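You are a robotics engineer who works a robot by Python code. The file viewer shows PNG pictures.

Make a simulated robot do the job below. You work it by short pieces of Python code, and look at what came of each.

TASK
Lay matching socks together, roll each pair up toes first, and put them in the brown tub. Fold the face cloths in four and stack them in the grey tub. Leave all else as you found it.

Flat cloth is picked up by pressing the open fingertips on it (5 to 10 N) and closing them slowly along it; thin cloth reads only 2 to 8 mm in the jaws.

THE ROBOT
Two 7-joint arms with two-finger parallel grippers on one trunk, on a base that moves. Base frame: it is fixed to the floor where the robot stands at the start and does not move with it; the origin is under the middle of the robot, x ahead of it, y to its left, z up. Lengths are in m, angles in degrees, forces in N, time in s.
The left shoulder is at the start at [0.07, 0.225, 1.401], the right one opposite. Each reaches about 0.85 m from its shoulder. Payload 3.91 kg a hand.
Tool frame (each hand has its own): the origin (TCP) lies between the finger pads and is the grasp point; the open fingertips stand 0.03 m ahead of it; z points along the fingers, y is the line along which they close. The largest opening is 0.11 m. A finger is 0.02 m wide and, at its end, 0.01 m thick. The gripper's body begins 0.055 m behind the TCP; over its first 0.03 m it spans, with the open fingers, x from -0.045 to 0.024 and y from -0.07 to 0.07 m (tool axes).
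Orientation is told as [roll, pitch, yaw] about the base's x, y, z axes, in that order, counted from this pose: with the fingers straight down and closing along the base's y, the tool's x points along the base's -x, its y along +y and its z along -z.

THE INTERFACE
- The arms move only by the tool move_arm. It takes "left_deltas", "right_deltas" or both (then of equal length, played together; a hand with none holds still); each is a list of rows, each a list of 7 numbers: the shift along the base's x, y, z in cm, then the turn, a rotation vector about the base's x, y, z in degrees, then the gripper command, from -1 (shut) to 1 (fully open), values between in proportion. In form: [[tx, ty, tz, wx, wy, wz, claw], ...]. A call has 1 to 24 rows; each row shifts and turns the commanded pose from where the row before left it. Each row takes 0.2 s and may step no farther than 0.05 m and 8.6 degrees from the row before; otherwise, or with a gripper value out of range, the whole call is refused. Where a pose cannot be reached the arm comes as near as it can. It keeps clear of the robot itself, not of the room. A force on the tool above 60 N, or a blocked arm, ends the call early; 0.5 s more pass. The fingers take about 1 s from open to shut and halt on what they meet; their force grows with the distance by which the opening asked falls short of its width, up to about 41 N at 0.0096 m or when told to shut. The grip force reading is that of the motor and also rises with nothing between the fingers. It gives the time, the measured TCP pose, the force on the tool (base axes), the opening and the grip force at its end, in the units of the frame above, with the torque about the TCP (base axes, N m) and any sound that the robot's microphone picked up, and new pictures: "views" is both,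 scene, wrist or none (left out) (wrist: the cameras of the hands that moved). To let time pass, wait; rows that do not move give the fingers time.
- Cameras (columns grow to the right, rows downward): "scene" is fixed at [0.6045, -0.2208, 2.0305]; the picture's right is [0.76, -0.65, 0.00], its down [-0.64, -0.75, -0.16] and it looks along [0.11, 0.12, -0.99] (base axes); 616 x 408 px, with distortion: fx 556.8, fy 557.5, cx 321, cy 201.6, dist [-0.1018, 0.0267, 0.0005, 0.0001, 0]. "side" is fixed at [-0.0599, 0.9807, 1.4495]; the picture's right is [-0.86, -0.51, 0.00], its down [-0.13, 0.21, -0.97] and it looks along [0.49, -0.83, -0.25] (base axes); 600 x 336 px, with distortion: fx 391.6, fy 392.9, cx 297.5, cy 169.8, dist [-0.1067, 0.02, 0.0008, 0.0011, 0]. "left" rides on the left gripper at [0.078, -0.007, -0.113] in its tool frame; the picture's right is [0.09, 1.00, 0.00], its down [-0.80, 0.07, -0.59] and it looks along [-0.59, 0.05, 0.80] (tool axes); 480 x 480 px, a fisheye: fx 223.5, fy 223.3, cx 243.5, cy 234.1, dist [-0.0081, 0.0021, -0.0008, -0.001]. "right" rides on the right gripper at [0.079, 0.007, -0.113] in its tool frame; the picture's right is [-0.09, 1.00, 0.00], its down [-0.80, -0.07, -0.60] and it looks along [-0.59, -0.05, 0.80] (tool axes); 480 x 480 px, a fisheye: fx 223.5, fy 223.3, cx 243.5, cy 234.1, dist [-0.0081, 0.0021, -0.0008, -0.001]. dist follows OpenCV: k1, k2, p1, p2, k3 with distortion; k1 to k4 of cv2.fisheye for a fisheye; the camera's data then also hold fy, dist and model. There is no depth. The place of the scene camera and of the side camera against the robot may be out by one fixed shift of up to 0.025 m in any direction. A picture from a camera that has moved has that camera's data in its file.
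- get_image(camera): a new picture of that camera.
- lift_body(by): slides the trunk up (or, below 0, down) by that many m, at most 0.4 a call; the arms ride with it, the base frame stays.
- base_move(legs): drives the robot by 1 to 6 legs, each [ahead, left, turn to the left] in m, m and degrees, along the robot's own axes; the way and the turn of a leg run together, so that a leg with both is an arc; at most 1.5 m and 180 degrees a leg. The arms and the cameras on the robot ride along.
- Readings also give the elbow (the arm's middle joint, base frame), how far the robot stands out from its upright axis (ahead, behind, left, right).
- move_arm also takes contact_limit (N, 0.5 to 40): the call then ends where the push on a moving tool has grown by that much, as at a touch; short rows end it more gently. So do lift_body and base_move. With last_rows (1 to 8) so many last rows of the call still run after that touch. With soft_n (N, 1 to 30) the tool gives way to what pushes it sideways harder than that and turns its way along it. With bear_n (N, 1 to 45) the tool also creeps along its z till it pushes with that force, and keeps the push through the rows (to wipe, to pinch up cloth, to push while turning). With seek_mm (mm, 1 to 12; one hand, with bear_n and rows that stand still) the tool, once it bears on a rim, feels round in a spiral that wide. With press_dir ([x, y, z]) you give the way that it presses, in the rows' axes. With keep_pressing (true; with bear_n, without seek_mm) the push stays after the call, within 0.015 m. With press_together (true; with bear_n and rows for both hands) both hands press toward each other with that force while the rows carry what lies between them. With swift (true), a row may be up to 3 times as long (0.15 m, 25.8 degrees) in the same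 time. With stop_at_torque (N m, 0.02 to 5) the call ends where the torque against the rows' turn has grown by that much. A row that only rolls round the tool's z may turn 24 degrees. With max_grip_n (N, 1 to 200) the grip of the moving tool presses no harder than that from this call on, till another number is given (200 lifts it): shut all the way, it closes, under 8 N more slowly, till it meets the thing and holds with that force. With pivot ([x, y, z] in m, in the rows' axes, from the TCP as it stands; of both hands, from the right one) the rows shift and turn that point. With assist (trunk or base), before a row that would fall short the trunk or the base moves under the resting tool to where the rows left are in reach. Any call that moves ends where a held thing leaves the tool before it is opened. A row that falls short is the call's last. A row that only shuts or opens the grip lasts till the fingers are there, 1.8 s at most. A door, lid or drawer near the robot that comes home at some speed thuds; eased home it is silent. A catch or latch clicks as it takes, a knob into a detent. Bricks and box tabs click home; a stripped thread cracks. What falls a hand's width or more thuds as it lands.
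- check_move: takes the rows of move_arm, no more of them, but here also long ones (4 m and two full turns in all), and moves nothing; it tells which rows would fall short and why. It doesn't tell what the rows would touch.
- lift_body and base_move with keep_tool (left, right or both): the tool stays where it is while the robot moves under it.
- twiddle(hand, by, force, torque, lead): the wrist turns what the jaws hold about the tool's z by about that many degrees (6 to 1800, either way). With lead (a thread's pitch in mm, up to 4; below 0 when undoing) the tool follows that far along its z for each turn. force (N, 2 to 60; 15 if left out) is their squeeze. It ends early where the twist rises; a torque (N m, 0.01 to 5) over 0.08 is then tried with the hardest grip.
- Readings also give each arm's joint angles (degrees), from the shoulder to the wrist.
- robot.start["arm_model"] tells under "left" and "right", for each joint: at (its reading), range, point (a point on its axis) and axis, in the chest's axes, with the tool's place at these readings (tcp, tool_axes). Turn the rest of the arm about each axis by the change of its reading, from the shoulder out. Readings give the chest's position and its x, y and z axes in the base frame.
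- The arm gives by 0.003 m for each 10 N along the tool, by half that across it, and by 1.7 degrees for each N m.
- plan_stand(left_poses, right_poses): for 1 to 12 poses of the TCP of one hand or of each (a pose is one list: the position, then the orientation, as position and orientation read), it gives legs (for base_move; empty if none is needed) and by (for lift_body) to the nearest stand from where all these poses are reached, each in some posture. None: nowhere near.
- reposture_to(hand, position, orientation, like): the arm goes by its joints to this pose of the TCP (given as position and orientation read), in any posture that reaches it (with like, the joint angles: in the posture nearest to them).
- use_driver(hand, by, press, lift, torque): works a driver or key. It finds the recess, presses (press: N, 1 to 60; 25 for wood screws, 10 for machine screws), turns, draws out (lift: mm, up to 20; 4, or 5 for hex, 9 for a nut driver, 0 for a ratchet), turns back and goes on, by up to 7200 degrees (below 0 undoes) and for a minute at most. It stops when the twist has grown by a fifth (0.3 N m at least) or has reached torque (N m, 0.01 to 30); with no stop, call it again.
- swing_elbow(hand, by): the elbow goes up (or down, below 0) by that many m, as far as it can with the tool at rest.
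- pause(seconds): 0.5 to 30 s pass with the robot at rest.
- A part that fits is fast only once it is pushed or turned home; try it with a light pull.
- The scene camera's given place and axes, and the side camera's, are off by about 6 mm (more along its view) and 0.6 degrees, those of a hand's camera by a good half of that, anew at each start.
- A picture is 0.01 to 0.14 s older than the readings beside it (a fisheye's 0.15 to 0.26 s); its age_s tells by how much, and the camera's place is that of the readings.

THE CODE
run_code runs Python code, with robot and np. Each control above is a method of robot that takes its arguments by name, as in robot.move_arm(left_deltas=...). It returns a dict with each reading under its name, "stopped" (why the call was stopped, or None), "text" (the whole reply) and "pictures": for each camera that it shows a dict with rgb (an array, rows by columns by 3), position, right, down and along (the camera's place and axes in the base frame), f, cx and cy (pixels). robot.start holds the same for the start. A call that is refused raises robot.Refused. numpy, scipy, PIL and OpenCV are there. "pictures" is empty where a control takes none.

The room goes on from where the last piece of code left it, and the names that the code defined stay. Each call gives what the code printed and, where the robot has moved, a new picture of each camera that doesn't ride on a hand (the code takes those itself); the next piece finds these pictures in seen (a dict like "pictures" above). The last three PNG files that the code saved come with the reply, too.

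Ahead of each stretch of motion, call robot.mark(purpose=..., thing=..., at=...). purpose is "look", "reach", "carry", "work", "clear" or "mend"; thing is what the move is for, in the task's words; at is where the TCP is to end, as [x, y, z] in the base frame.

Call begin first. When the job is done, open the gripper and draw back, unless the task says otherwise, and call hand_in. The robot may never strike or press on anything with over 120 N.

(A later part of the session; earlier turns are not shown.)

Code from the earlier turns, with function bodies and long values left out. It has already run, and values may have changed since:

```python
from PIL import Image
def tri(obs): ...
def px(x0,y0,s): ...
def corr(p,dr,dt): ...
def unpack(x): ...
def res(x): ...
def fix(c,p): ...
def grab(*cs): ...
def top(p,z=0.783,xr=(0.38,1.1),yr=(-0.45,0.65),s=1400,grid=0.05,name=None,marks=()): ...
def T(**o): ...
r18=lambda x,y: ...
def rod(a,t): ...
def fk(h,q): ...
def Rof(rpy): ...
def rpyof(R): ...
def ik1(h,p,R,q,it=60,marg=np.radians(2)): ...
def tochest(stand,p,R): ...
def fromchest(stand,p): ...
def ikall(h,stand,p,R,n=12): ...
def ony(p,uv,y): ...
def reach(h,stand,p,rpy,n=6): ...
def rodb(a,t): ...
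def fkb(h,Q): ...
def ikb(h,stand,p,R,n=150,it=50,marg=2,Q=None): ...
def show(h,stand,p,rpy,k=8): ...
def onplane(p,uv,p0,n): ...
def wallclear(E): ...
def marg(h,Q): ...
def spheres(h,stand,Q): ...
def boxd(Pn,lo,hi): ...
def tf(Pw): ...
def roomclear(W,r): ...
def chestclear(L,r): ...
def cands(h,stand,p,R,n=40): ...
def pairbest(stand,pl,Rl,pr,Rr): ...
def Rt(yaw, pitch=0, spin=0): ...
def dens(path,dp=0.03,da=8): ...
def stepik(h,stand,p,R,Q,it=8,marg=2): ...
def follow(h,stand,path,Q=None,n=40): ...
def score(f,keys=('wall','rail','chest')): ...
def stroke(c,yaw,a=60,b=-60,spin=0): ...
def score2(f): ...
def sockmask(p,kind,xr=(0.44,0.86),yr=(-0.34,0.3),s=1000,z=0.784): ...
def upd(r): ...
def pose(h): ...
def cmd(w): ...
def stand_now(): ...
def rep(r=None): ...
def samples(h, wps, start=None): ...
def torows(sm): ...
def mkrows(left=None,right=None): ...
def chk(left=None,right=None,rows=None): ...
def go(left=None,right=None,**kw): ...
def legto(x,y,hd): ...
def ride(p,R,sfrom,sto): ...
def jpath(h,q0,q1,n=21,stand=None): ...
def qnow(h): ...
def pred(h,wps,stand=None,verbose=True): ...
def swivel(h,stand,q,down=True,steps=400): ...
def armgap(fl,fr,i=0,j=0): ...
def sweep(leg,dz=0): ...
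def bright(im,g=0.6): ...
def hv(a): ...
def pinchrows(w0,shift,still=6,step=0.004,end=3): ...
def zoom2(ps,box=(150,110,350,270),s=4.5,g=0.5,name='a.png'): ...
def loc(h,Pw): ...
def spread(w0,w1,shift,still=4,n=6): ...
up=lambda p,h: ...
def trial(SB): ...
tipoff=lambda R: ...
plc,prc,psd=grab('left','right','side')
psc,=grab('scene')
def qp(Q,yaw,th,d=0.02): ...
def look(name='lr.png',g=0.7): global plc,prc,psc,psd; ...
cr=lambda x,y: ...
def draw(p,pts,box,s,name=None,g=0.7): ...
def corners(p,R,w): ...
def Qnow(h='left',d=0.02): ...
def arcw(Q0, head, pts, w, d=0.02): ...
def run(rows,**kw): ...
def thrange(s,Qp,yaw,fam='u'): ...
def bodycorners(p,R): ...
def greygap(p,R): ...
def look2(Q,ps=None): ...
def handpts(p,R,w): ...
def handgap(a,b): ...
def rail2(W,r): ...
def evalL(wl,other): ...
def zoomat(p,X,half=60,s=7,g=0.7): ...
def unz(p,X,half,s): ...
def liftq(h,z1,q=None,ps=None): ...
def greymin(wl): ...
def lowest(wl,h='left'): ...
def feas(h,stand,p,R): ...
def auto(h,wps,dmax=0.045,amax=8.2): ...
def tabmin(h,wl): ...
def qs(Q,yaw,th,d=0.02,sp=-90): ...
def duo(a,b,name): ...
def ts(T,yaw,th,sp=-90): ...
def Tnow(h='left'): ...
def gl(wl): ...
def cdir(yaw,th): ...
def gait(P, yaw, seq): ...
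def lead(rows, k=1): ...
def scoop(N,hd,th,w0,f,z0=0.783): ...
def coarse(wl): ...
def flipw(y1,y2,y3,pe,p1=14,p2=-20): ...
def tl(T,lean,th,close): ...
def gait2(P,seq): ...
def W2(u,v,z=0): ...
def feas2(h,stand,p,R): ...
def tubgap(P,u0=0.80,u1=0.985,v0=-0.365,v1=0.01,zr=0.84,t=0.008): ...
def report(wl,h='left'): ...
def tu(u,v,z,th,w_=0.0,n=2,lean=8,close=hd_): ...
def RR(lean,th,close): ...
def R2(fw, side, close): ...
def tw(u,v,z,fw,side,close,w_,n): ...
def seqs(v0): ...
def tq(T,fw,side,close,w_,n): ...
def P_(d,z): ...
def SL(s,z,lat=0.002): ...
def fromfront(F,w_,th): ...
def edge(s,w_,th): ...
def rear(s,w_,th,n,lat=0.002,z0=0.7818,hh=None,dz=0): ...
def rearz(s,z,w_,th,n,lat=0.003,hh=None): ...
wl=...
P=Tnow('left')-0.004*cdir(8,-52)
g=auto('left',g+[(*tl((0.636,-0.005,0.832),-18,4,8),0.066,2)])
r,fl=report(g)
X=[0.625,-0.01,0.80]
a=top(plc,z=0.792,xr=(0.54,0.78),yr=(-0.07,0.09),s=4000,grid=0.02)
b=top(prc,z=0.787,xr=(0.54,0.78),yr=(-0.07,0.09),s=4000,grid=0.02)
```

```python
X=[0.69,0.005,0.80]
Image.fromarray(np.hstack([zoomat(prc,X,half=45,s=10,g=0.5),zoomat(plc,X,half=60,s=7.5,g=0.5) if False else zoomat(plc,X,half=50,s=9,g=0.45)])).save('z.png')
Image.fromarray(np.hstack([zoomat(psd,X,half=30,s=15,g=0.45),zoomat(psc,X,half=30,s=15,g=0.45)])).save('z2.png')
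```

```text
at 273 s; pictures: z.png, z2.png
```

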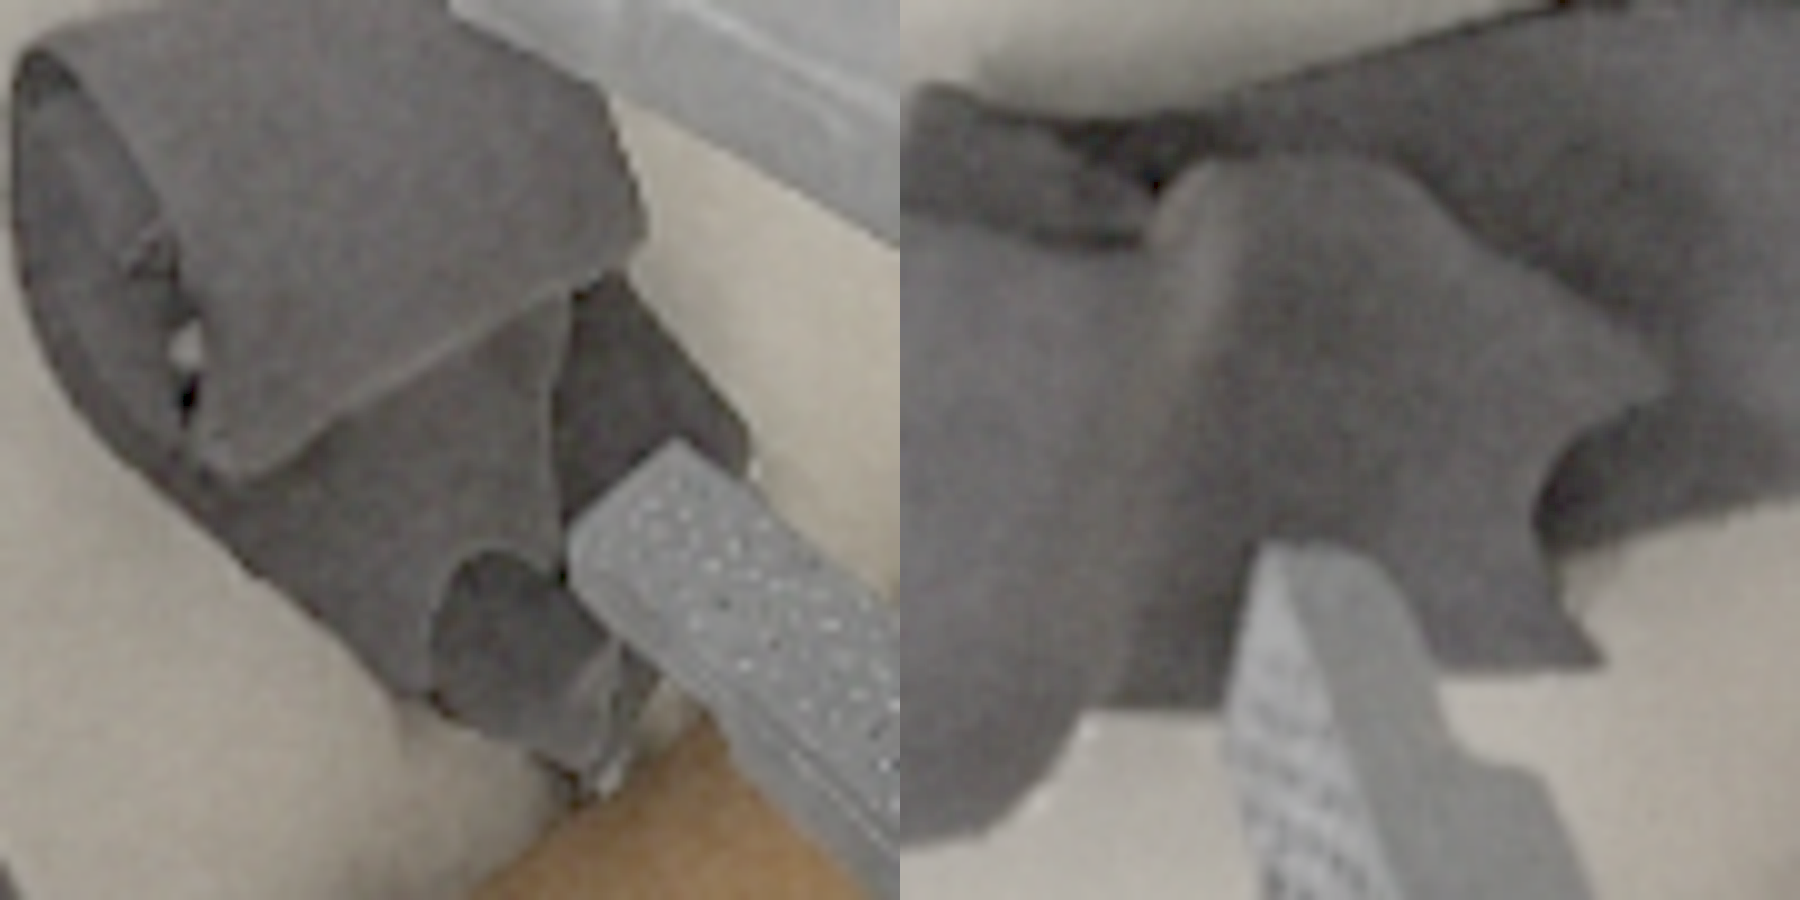

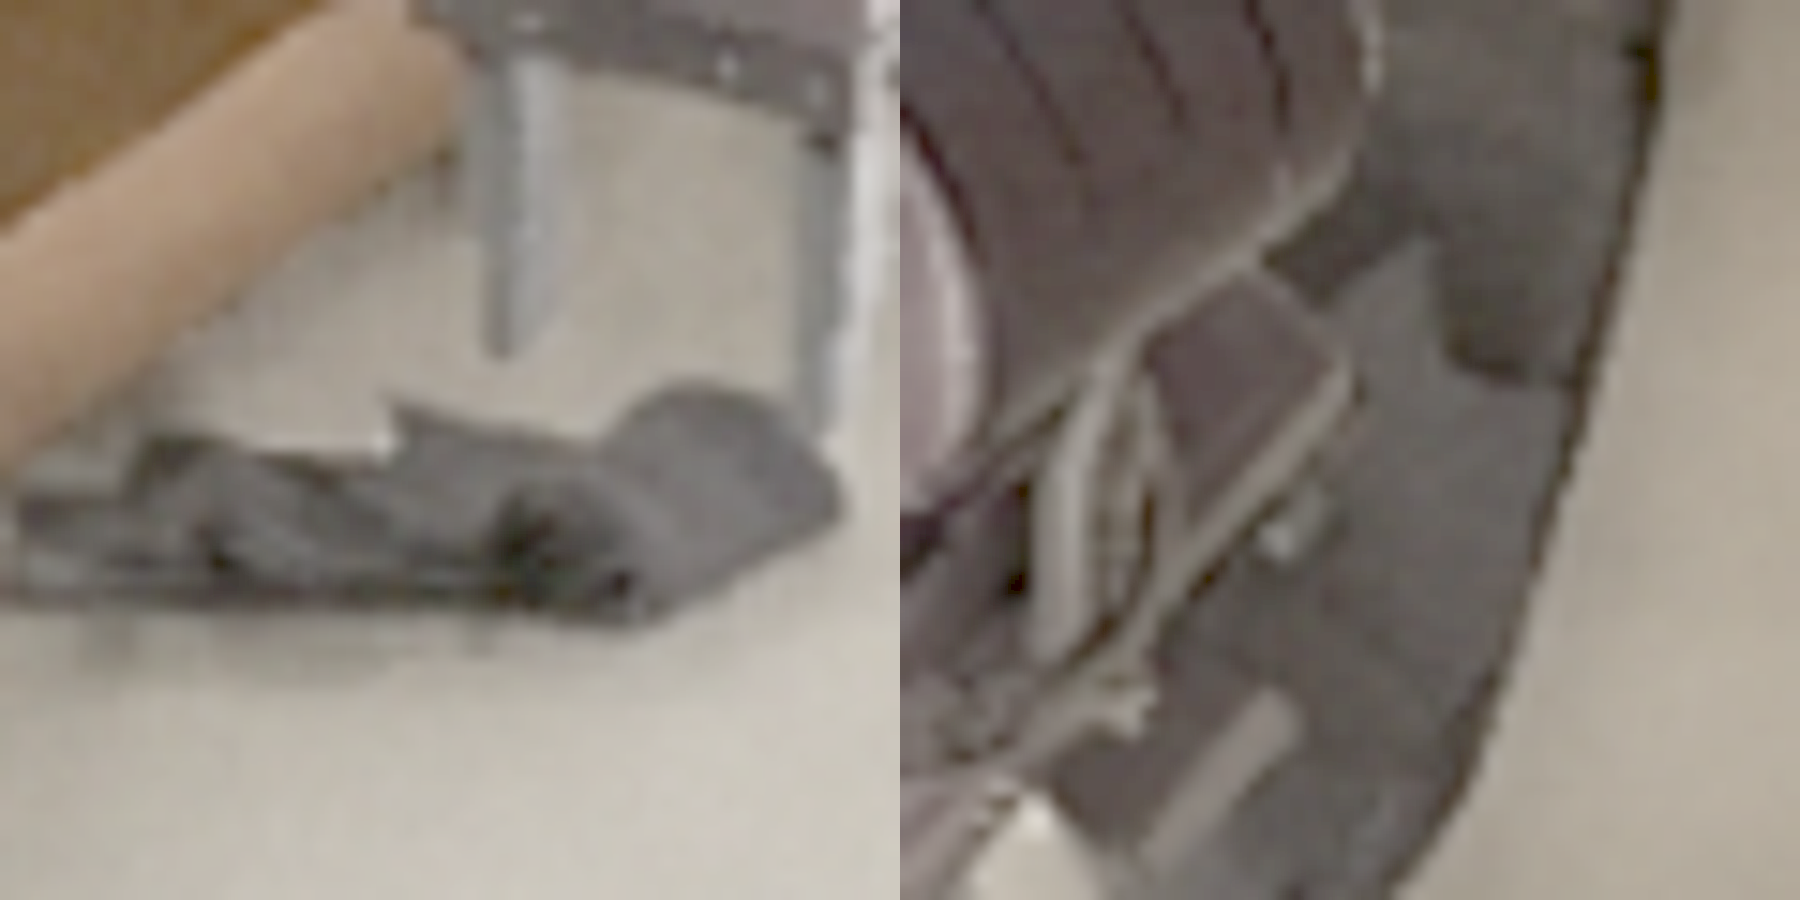

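```python
X=[0.69,0.005,0.80]
fr=unz(prc,X,45,10); fl_=unz(plc,X,50,9); fs=unz(psd,X,30,15)
pts={'hR':((428,688),(1605-900,662)),'hL':((562,575),(1672-900,393)),'notch':((475,550),(1535-900,505)),'C1L':((645,240),(1175-900,190)),'shL':((552,400),(1480-900,250))}
for k,(a,b) in pts.items():
    Xp,e=tri([(prc,fr(*a)),(plc,fl_(*b))]); print(k,Xp.round(4),e)
print(tri([(psd,fs(388,397)),(plc,fl_(705,662))]))
```

```text
hR [ 0.7206 -0.0066  0.8079] [array([0.2, 1.4]), array([-1.3, -1.5])]
hL [0.7179 0.0218 0.804 ] [array([0.1, 0.4]), array([-0.5, -0.5])]
notch [0.708  0.0063 0.8021] [array([0.2, 1.6]), array([-1.6, -1.7])]
C1L [0.6607 0.0298 0.8122] [array([ 0. , -0.7]), array([0.7, 0.7])]
shL [0.6968 0.0276 0.7944] [array([0. , 0.5]), array([-0.5, -0.5])]
(array([ 0.7268, -0.0126,  0.7994]), [array([-0.4, -0.2]), array([-1.7,  0. ])])
at 273 s; pictures: none, as the robot has not moved
```

```python
ap=auto('left',[(*tl((0.70,0.004,0.83),-8,-8,4),0.043,3)]+gait2((0.687,0.0045,0.799),[(-4,3,-13,0.043,3)]))
r,fl=report(ap); assert 'every row' in r['text']
robot.mark(purpose="mend", thing="outer toe of the black socks", at=[0.714,0.005,0.823])
run({'left':lead(mkrows(left=ap)['left'])})
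look()
X=[0.70,0.005,0.80]
Image.fromarray(np.hstack([zoomat(prc,X,half=45,s=10,g=0.5),zoomat(plc,X,half=75,s=6,g=0.5)])).save('z.png'); print(Tnow('left'))
```

```text
pred left err 0.0000 [  69.   25. -113.   81.  -61.   -3.   69.] el [0.7  0.22 1.24] {'wall': 0.312, 'rail': 0.005, 'postL': 0.204, 'back': 0.247, 'grey': 0.219, 'brown': 0.017, 'chest': 0.149}
 grey 0.223 tub 0.023 rail 0.016 hand 0.054 low 0.786 rows 6
check: every row is in reach
  text: ["left joints allow a turn about the tool's z of: [260.0, -110.0]", 'stops so far: 1, the hardest at 101 N']
  left [0.7144, 0.0049, 0.8224] [-13.2, 1.5, -87.1] F [-0.3, -0.5, 2.5] w 0.0432 g 0.1 q [68.9, 26.5, -113.5, 82.4, -60.9, -2.9, 69.5] el [0.699, 0.224, 1.245]
  right [0.5465, -0.1826, 0.8699] [-0.2, 4.0, -24.8] F [-0.9, 0.2, 0.8] w 0.0299 g 0.0 q [-27.4, 10.2, -25.5, 118.8, -15.9, -92.9, 57.7] el [0.22, -0.312, 1.08]
  t 274.6 stand (0.3176, -0.0522, -10.1, 1.3519)
[0.7075 0.0053 0.7932]
at 275 s; pictures: scene, side, lr.png, z.png
```

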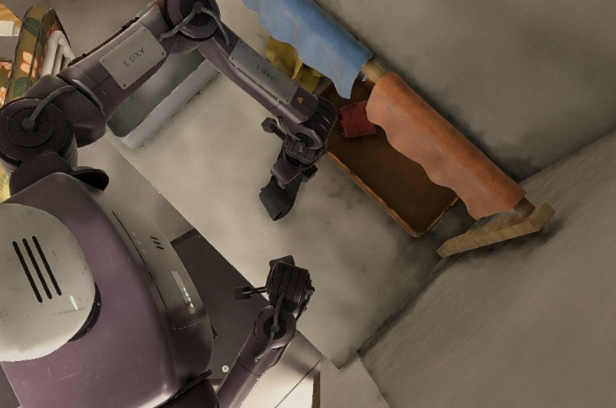

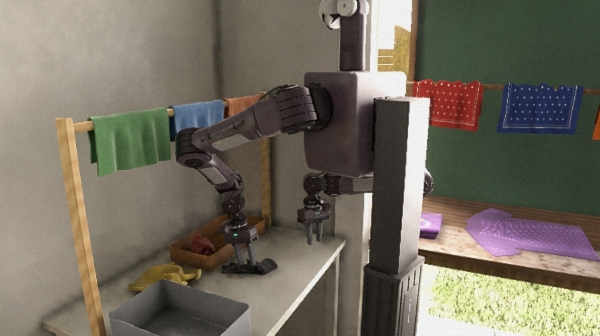

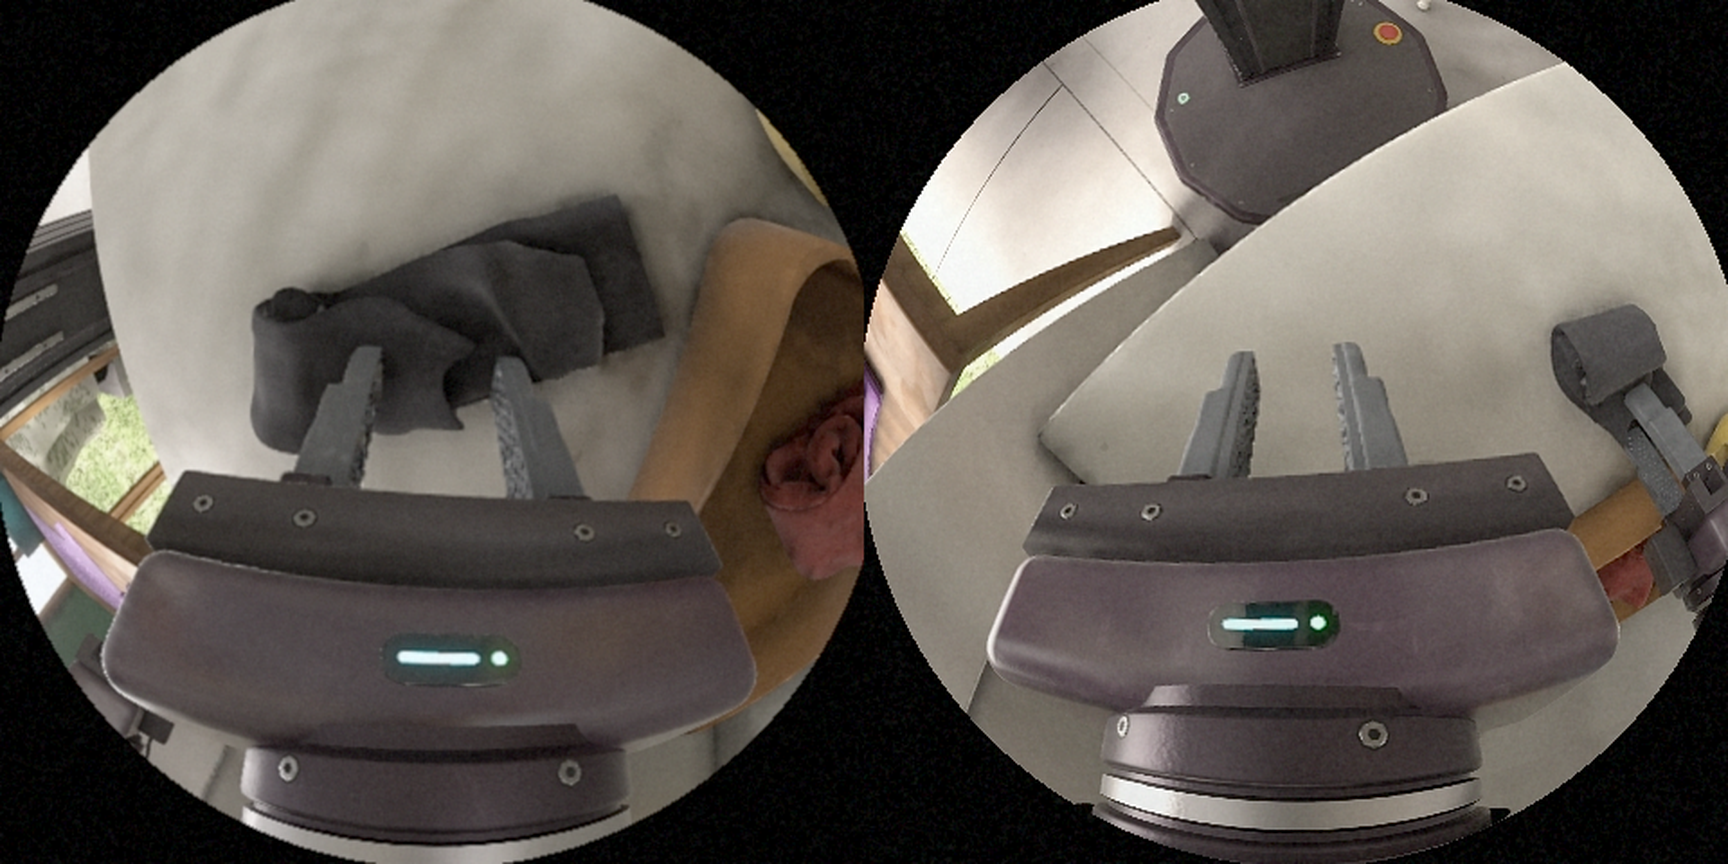

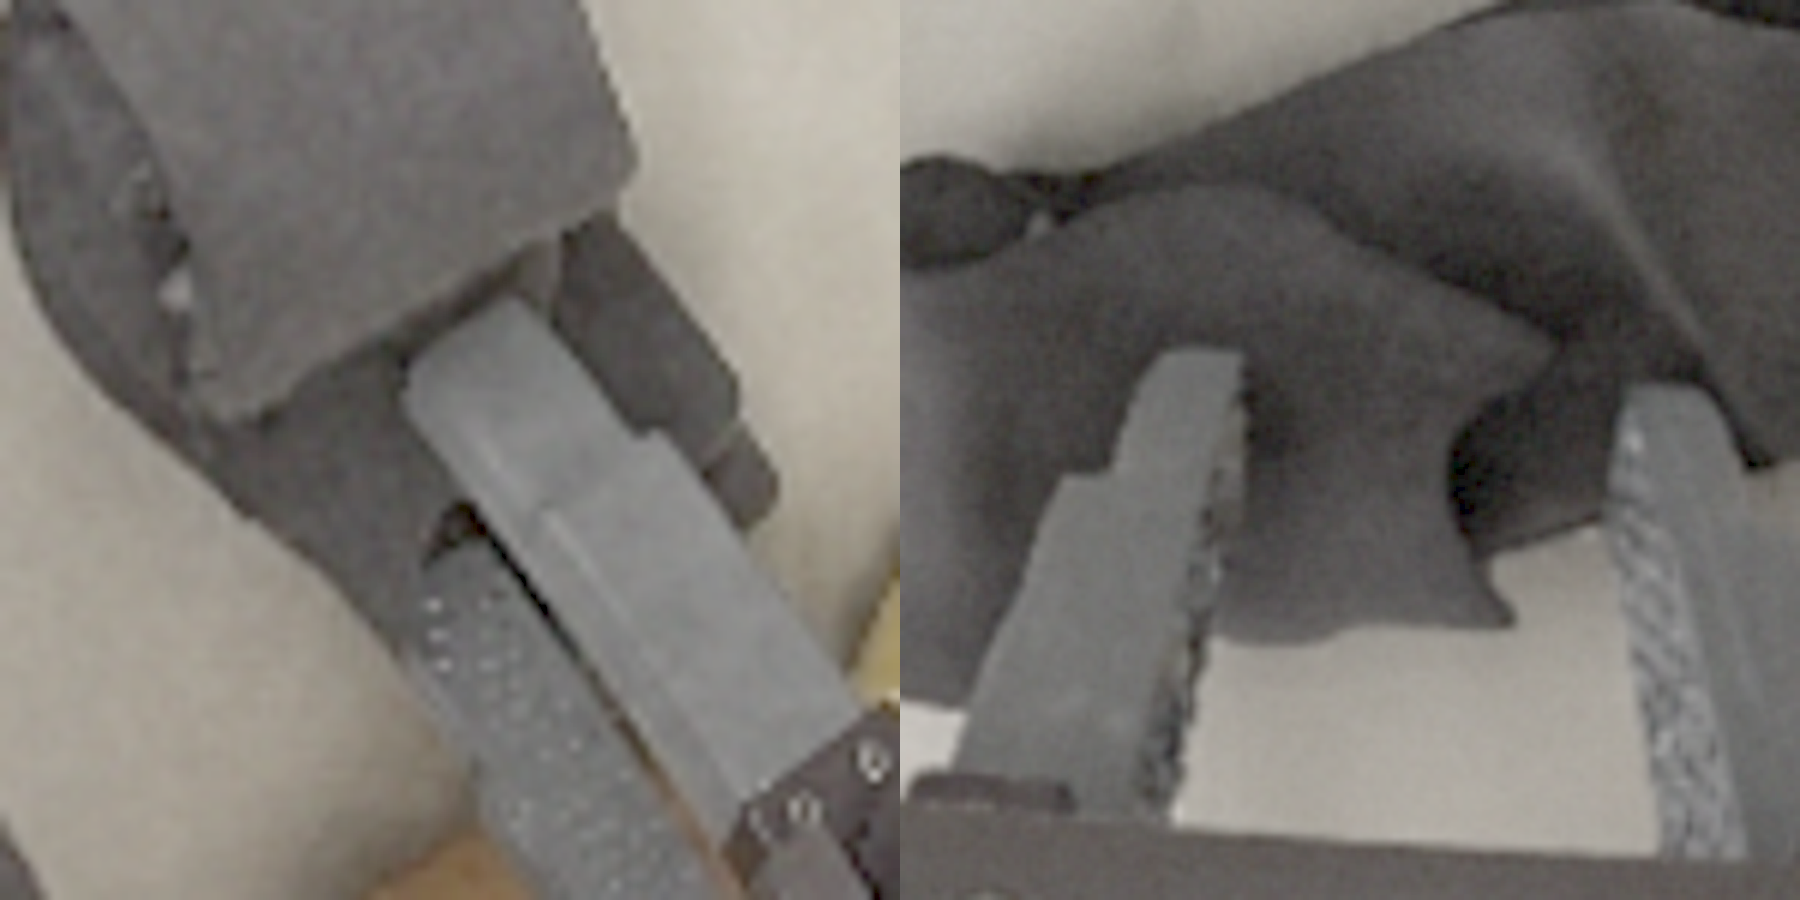

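```python
wl=gait2((0.687,0.0045,0.7965),[(-4,3,-13,0.022,2)])+gait2((0.687,0.0045,0.796),[(-4,3,-12,0.0,3)])+[(None,None,0.0,1)]
r=chk(left=wl); assert 'every row' in r['text']
run({'left':lead(mkrows(left=wl)['left'])})
look()
X=[0.69,0.005,0.805]
Image.fromarray(np.hstack([zoomat(prc,X,half=45,s=10,g=0.5),zoomat(plc,X,half=75,s=6,g=0.5)])).save('z.png'); print(Tnow('left'))
```

```text
check: every row is in reach
  text: ["left joints allow a turn about the tool's z of: [260.0, -110.0]", 'stops so far: 1, the hardest at 101 N']
  left [0.6935, 0.0036, 0.8257] [-11.9, 1.6, -87.0] F [0.0, -0.3, 1.7] w 0.002 g 40.6 q [68.4, 28.1, -113.4, 87.8, -60.7, -7.1, 72.7] el [0.696, 0.232, 1.244]
  right [0.5462, -0.1826, 0.87] [-0.2, 4.0, -24.8] F [-0.9, 0.2, 0.7] w 0.0299 g 0.1 q [-27.4, 10.1, -25.5, 118.8, -15.9, -92.9, 57.6] el [0.22, -0.312, 1.08]
  t 276.0 stand (0.3175, -0.0522, -10.1, 1.3519)
[0.6873 0.0041 0.7964]
at 276 s; pictures: scene, side, lr.png, z.png
```

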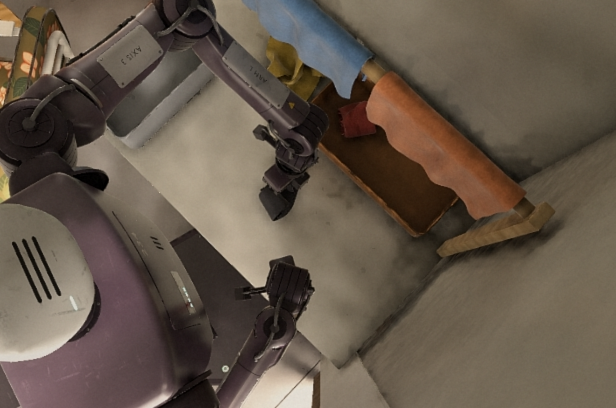

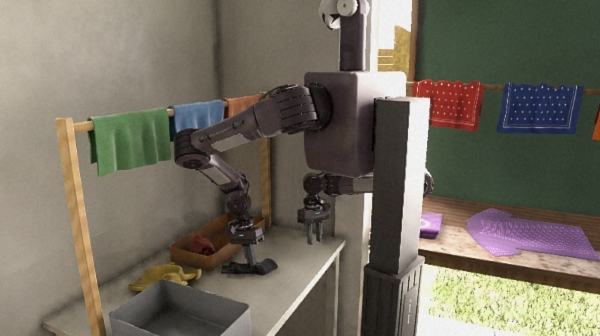

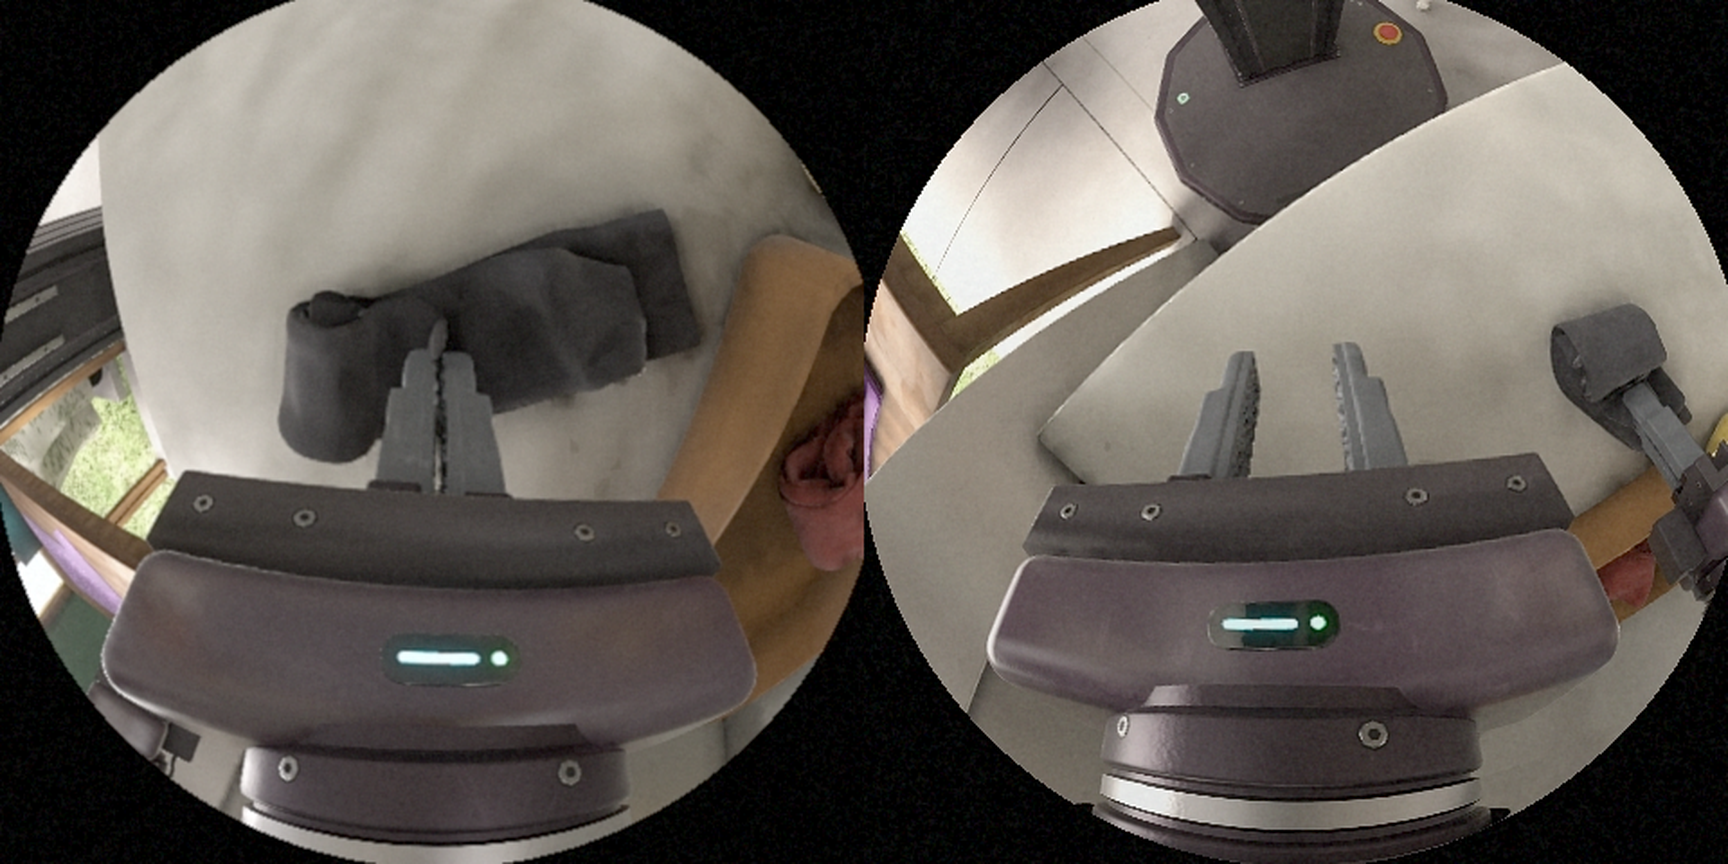

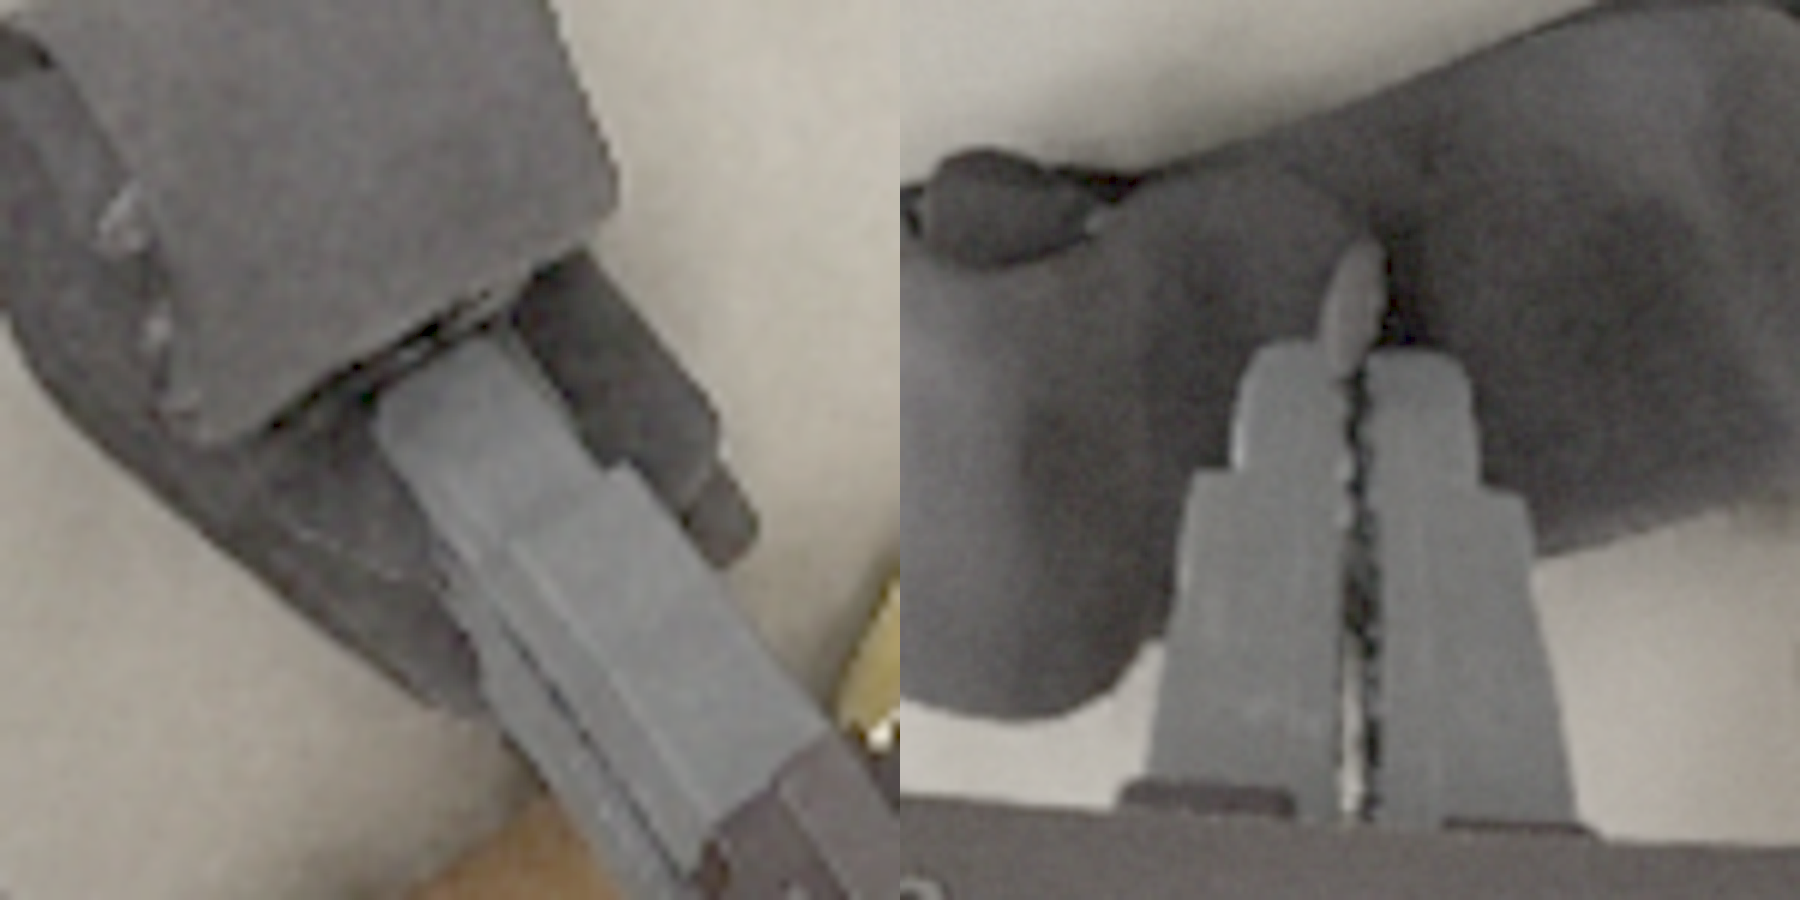

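```python
wl=auto('left',[(*tl((0.687,0.002,0.835),-6,-12,2),0,2),(*tl((0.652,-0.004,0.862),-12,-6,-4),0,2),(*tl((0.608,-0.003,0.864),-20,3,-12),0,3),(*tl((0.570,0.009,0.846),-24,10,-19),0,2),(*tl((0.549,0.018,0.818),-26,14,-22),0,3)])
r,fl=report(wl); assert 'every row' in r['text']
robot.mark(purpose="mend", thing="outer toe of the black socks", at=[0.542,0.021,0.847])
go(left=wl)
look()
X=[0.60,0.0,0.80]
Image.fromarray(np.hstack([zoomat(prc,X,half=64,s=7,g=0.5),zoomat(plc,X,half=112,s=4,g=0.5)])).save('z.png'); print(Tnow('left'))
```

```text
pred left err 0.0000 [  67.   31. -135.  123.  -35.  -58.   61.] el [0.69 0.26 1.24] {'wall': 0.308, 'rail': 0.008, 'postL': 0.204, 'back': 0.268, 'grey': 0.182, 'brown': 0.033, 'chest': 0.073}
 grey 0.177 tub 0.039 rail 0.017 hand 0.071 low 0.794 rows 12
check: every row is in reach
  text: ["left joints allow a turn about the tool's z of: [250.0, -300.0]", 'stops so far: 1, the hardest at 101 N']
  left [0.5426, 0.022, 0.8465] [14.2, -0.8, -112.2] F [0.0, -1.3, 2.3] w 0.002 g 41.3 q [62.9, 36.8, -131.6, 123.8, -32.5, -60.0, 52.2] el [0.668, 0.28, 1.225]
  right [0.5465, -0.1825, 0.8699] [-0.2, 4.0, -24.8] F [-0.9, 0.1, 0.2] w 0.0299 g 0.2 q [-27.4, 9.9, -25.3, 118.9, -15.9, -93.2, 57.5] el [0.221, -0.311, 1.079]
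  t 279.0 stand (0.3175, -0.0522, -10.1, 1.3504)
[0.5493 0.0188 0.8174]
at 279 s; pictures: scene, side, lr.png, z.png
```

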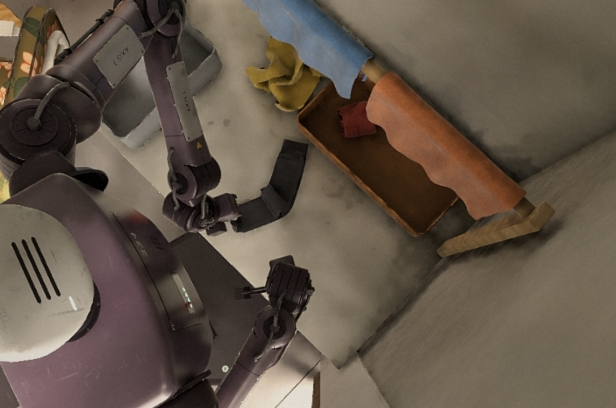

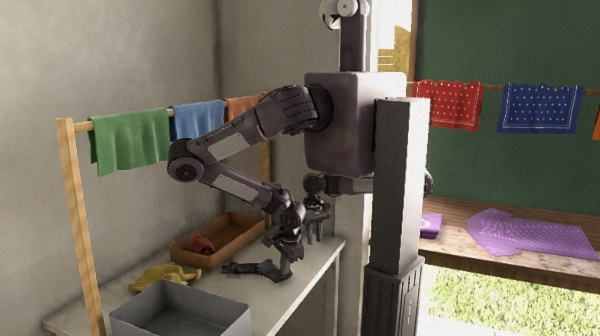

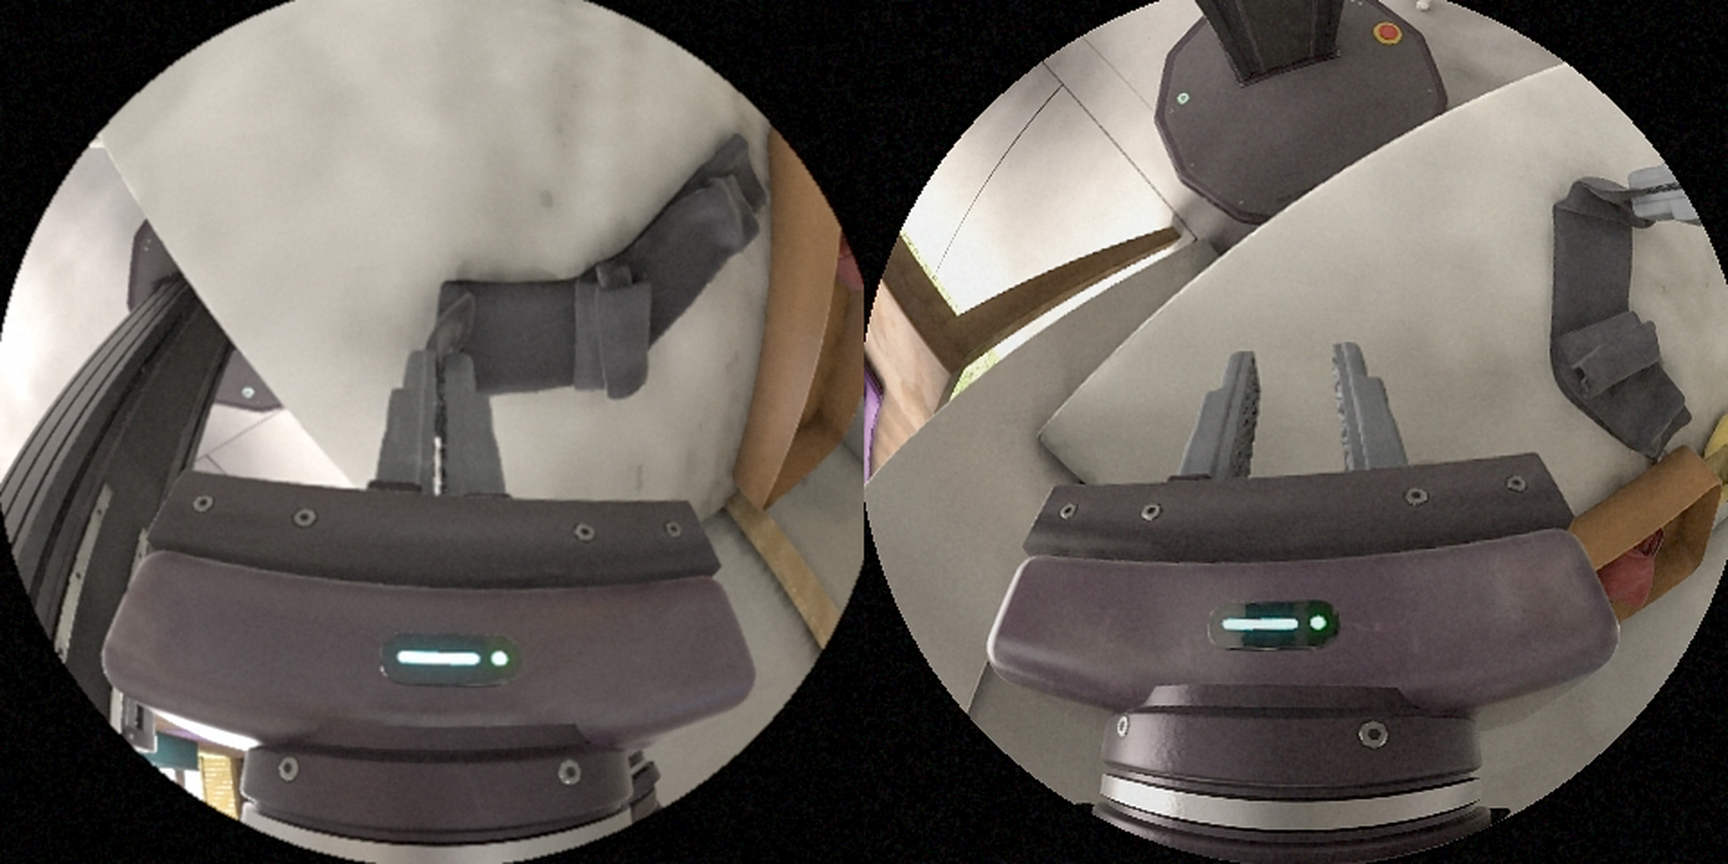

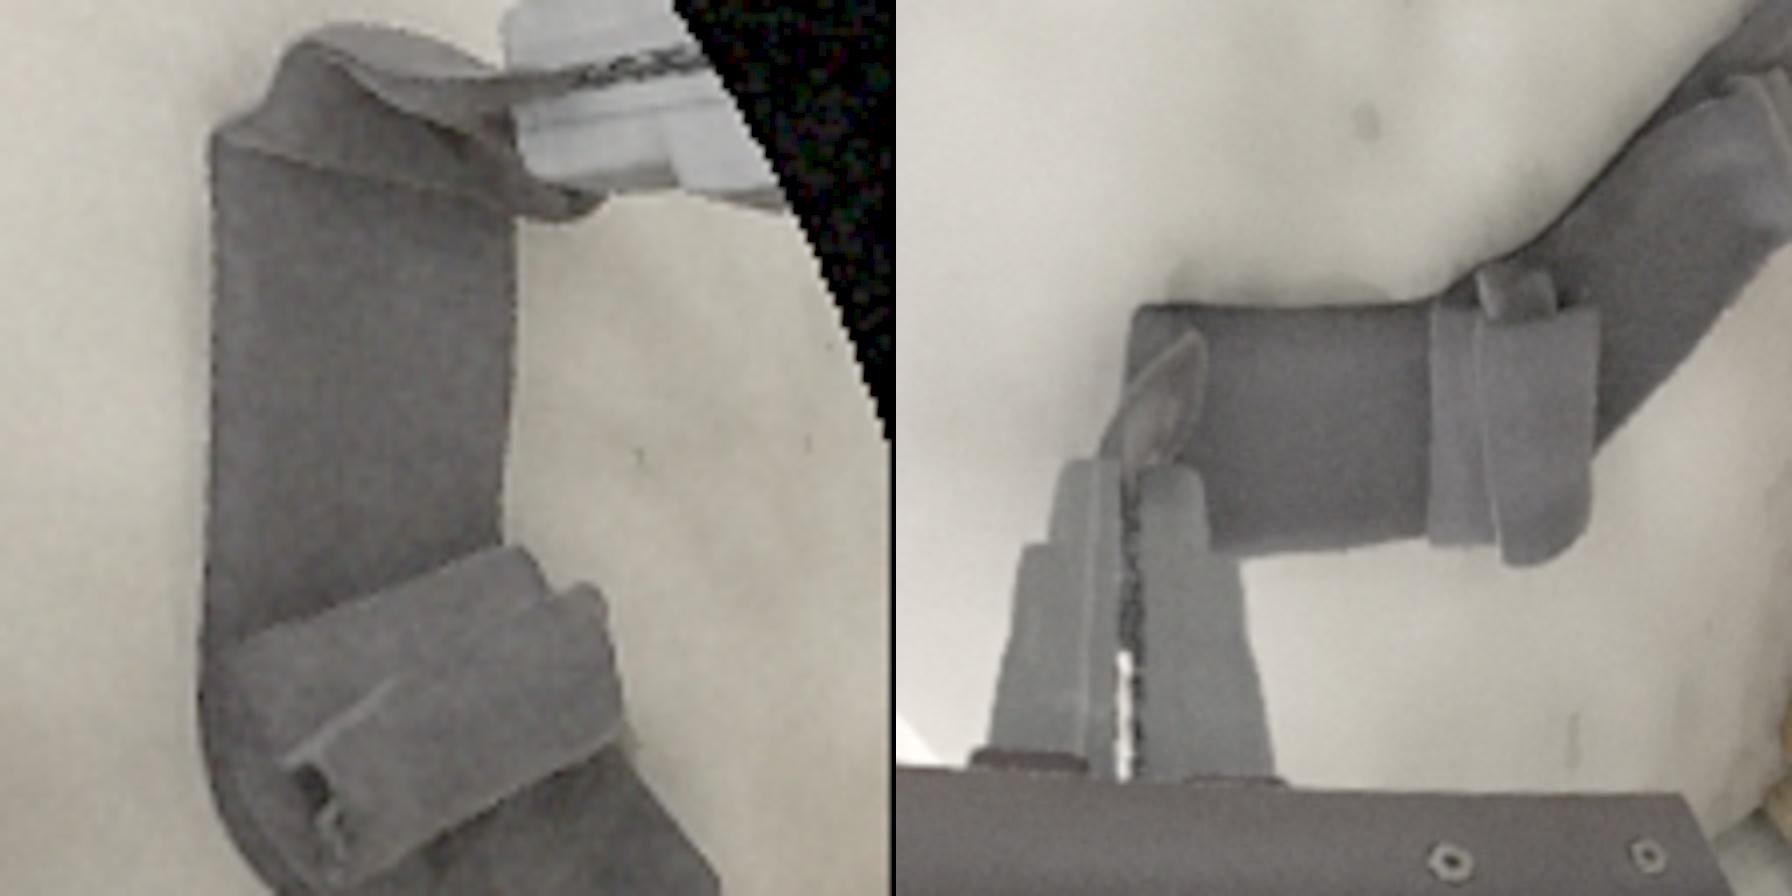

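```python
a=top(plc,z=0.786,xr=(0.50,0.80),yr=(-0.08,0.10),s=3500,grid=0.02); b=top(psc,z=0.786,xr=(0.50,0.80),yr=(-0.08,0.10),s=3500,grid=0.02)
Image.fromarray(np.hstack([bright(a,0.55),bright(b,0.55)])).save('t.png')
Image.fromarray(np.hstack([zoomat(prc,[0.645,-0.01,0.80],half=30,s=15,g=0.5),zoomat(psd,[0.62,0,0.80],half=30,s=15,g=0.45)])).save('z.png')
```

```text
at 279 s; pictures: t.png, z.png
```

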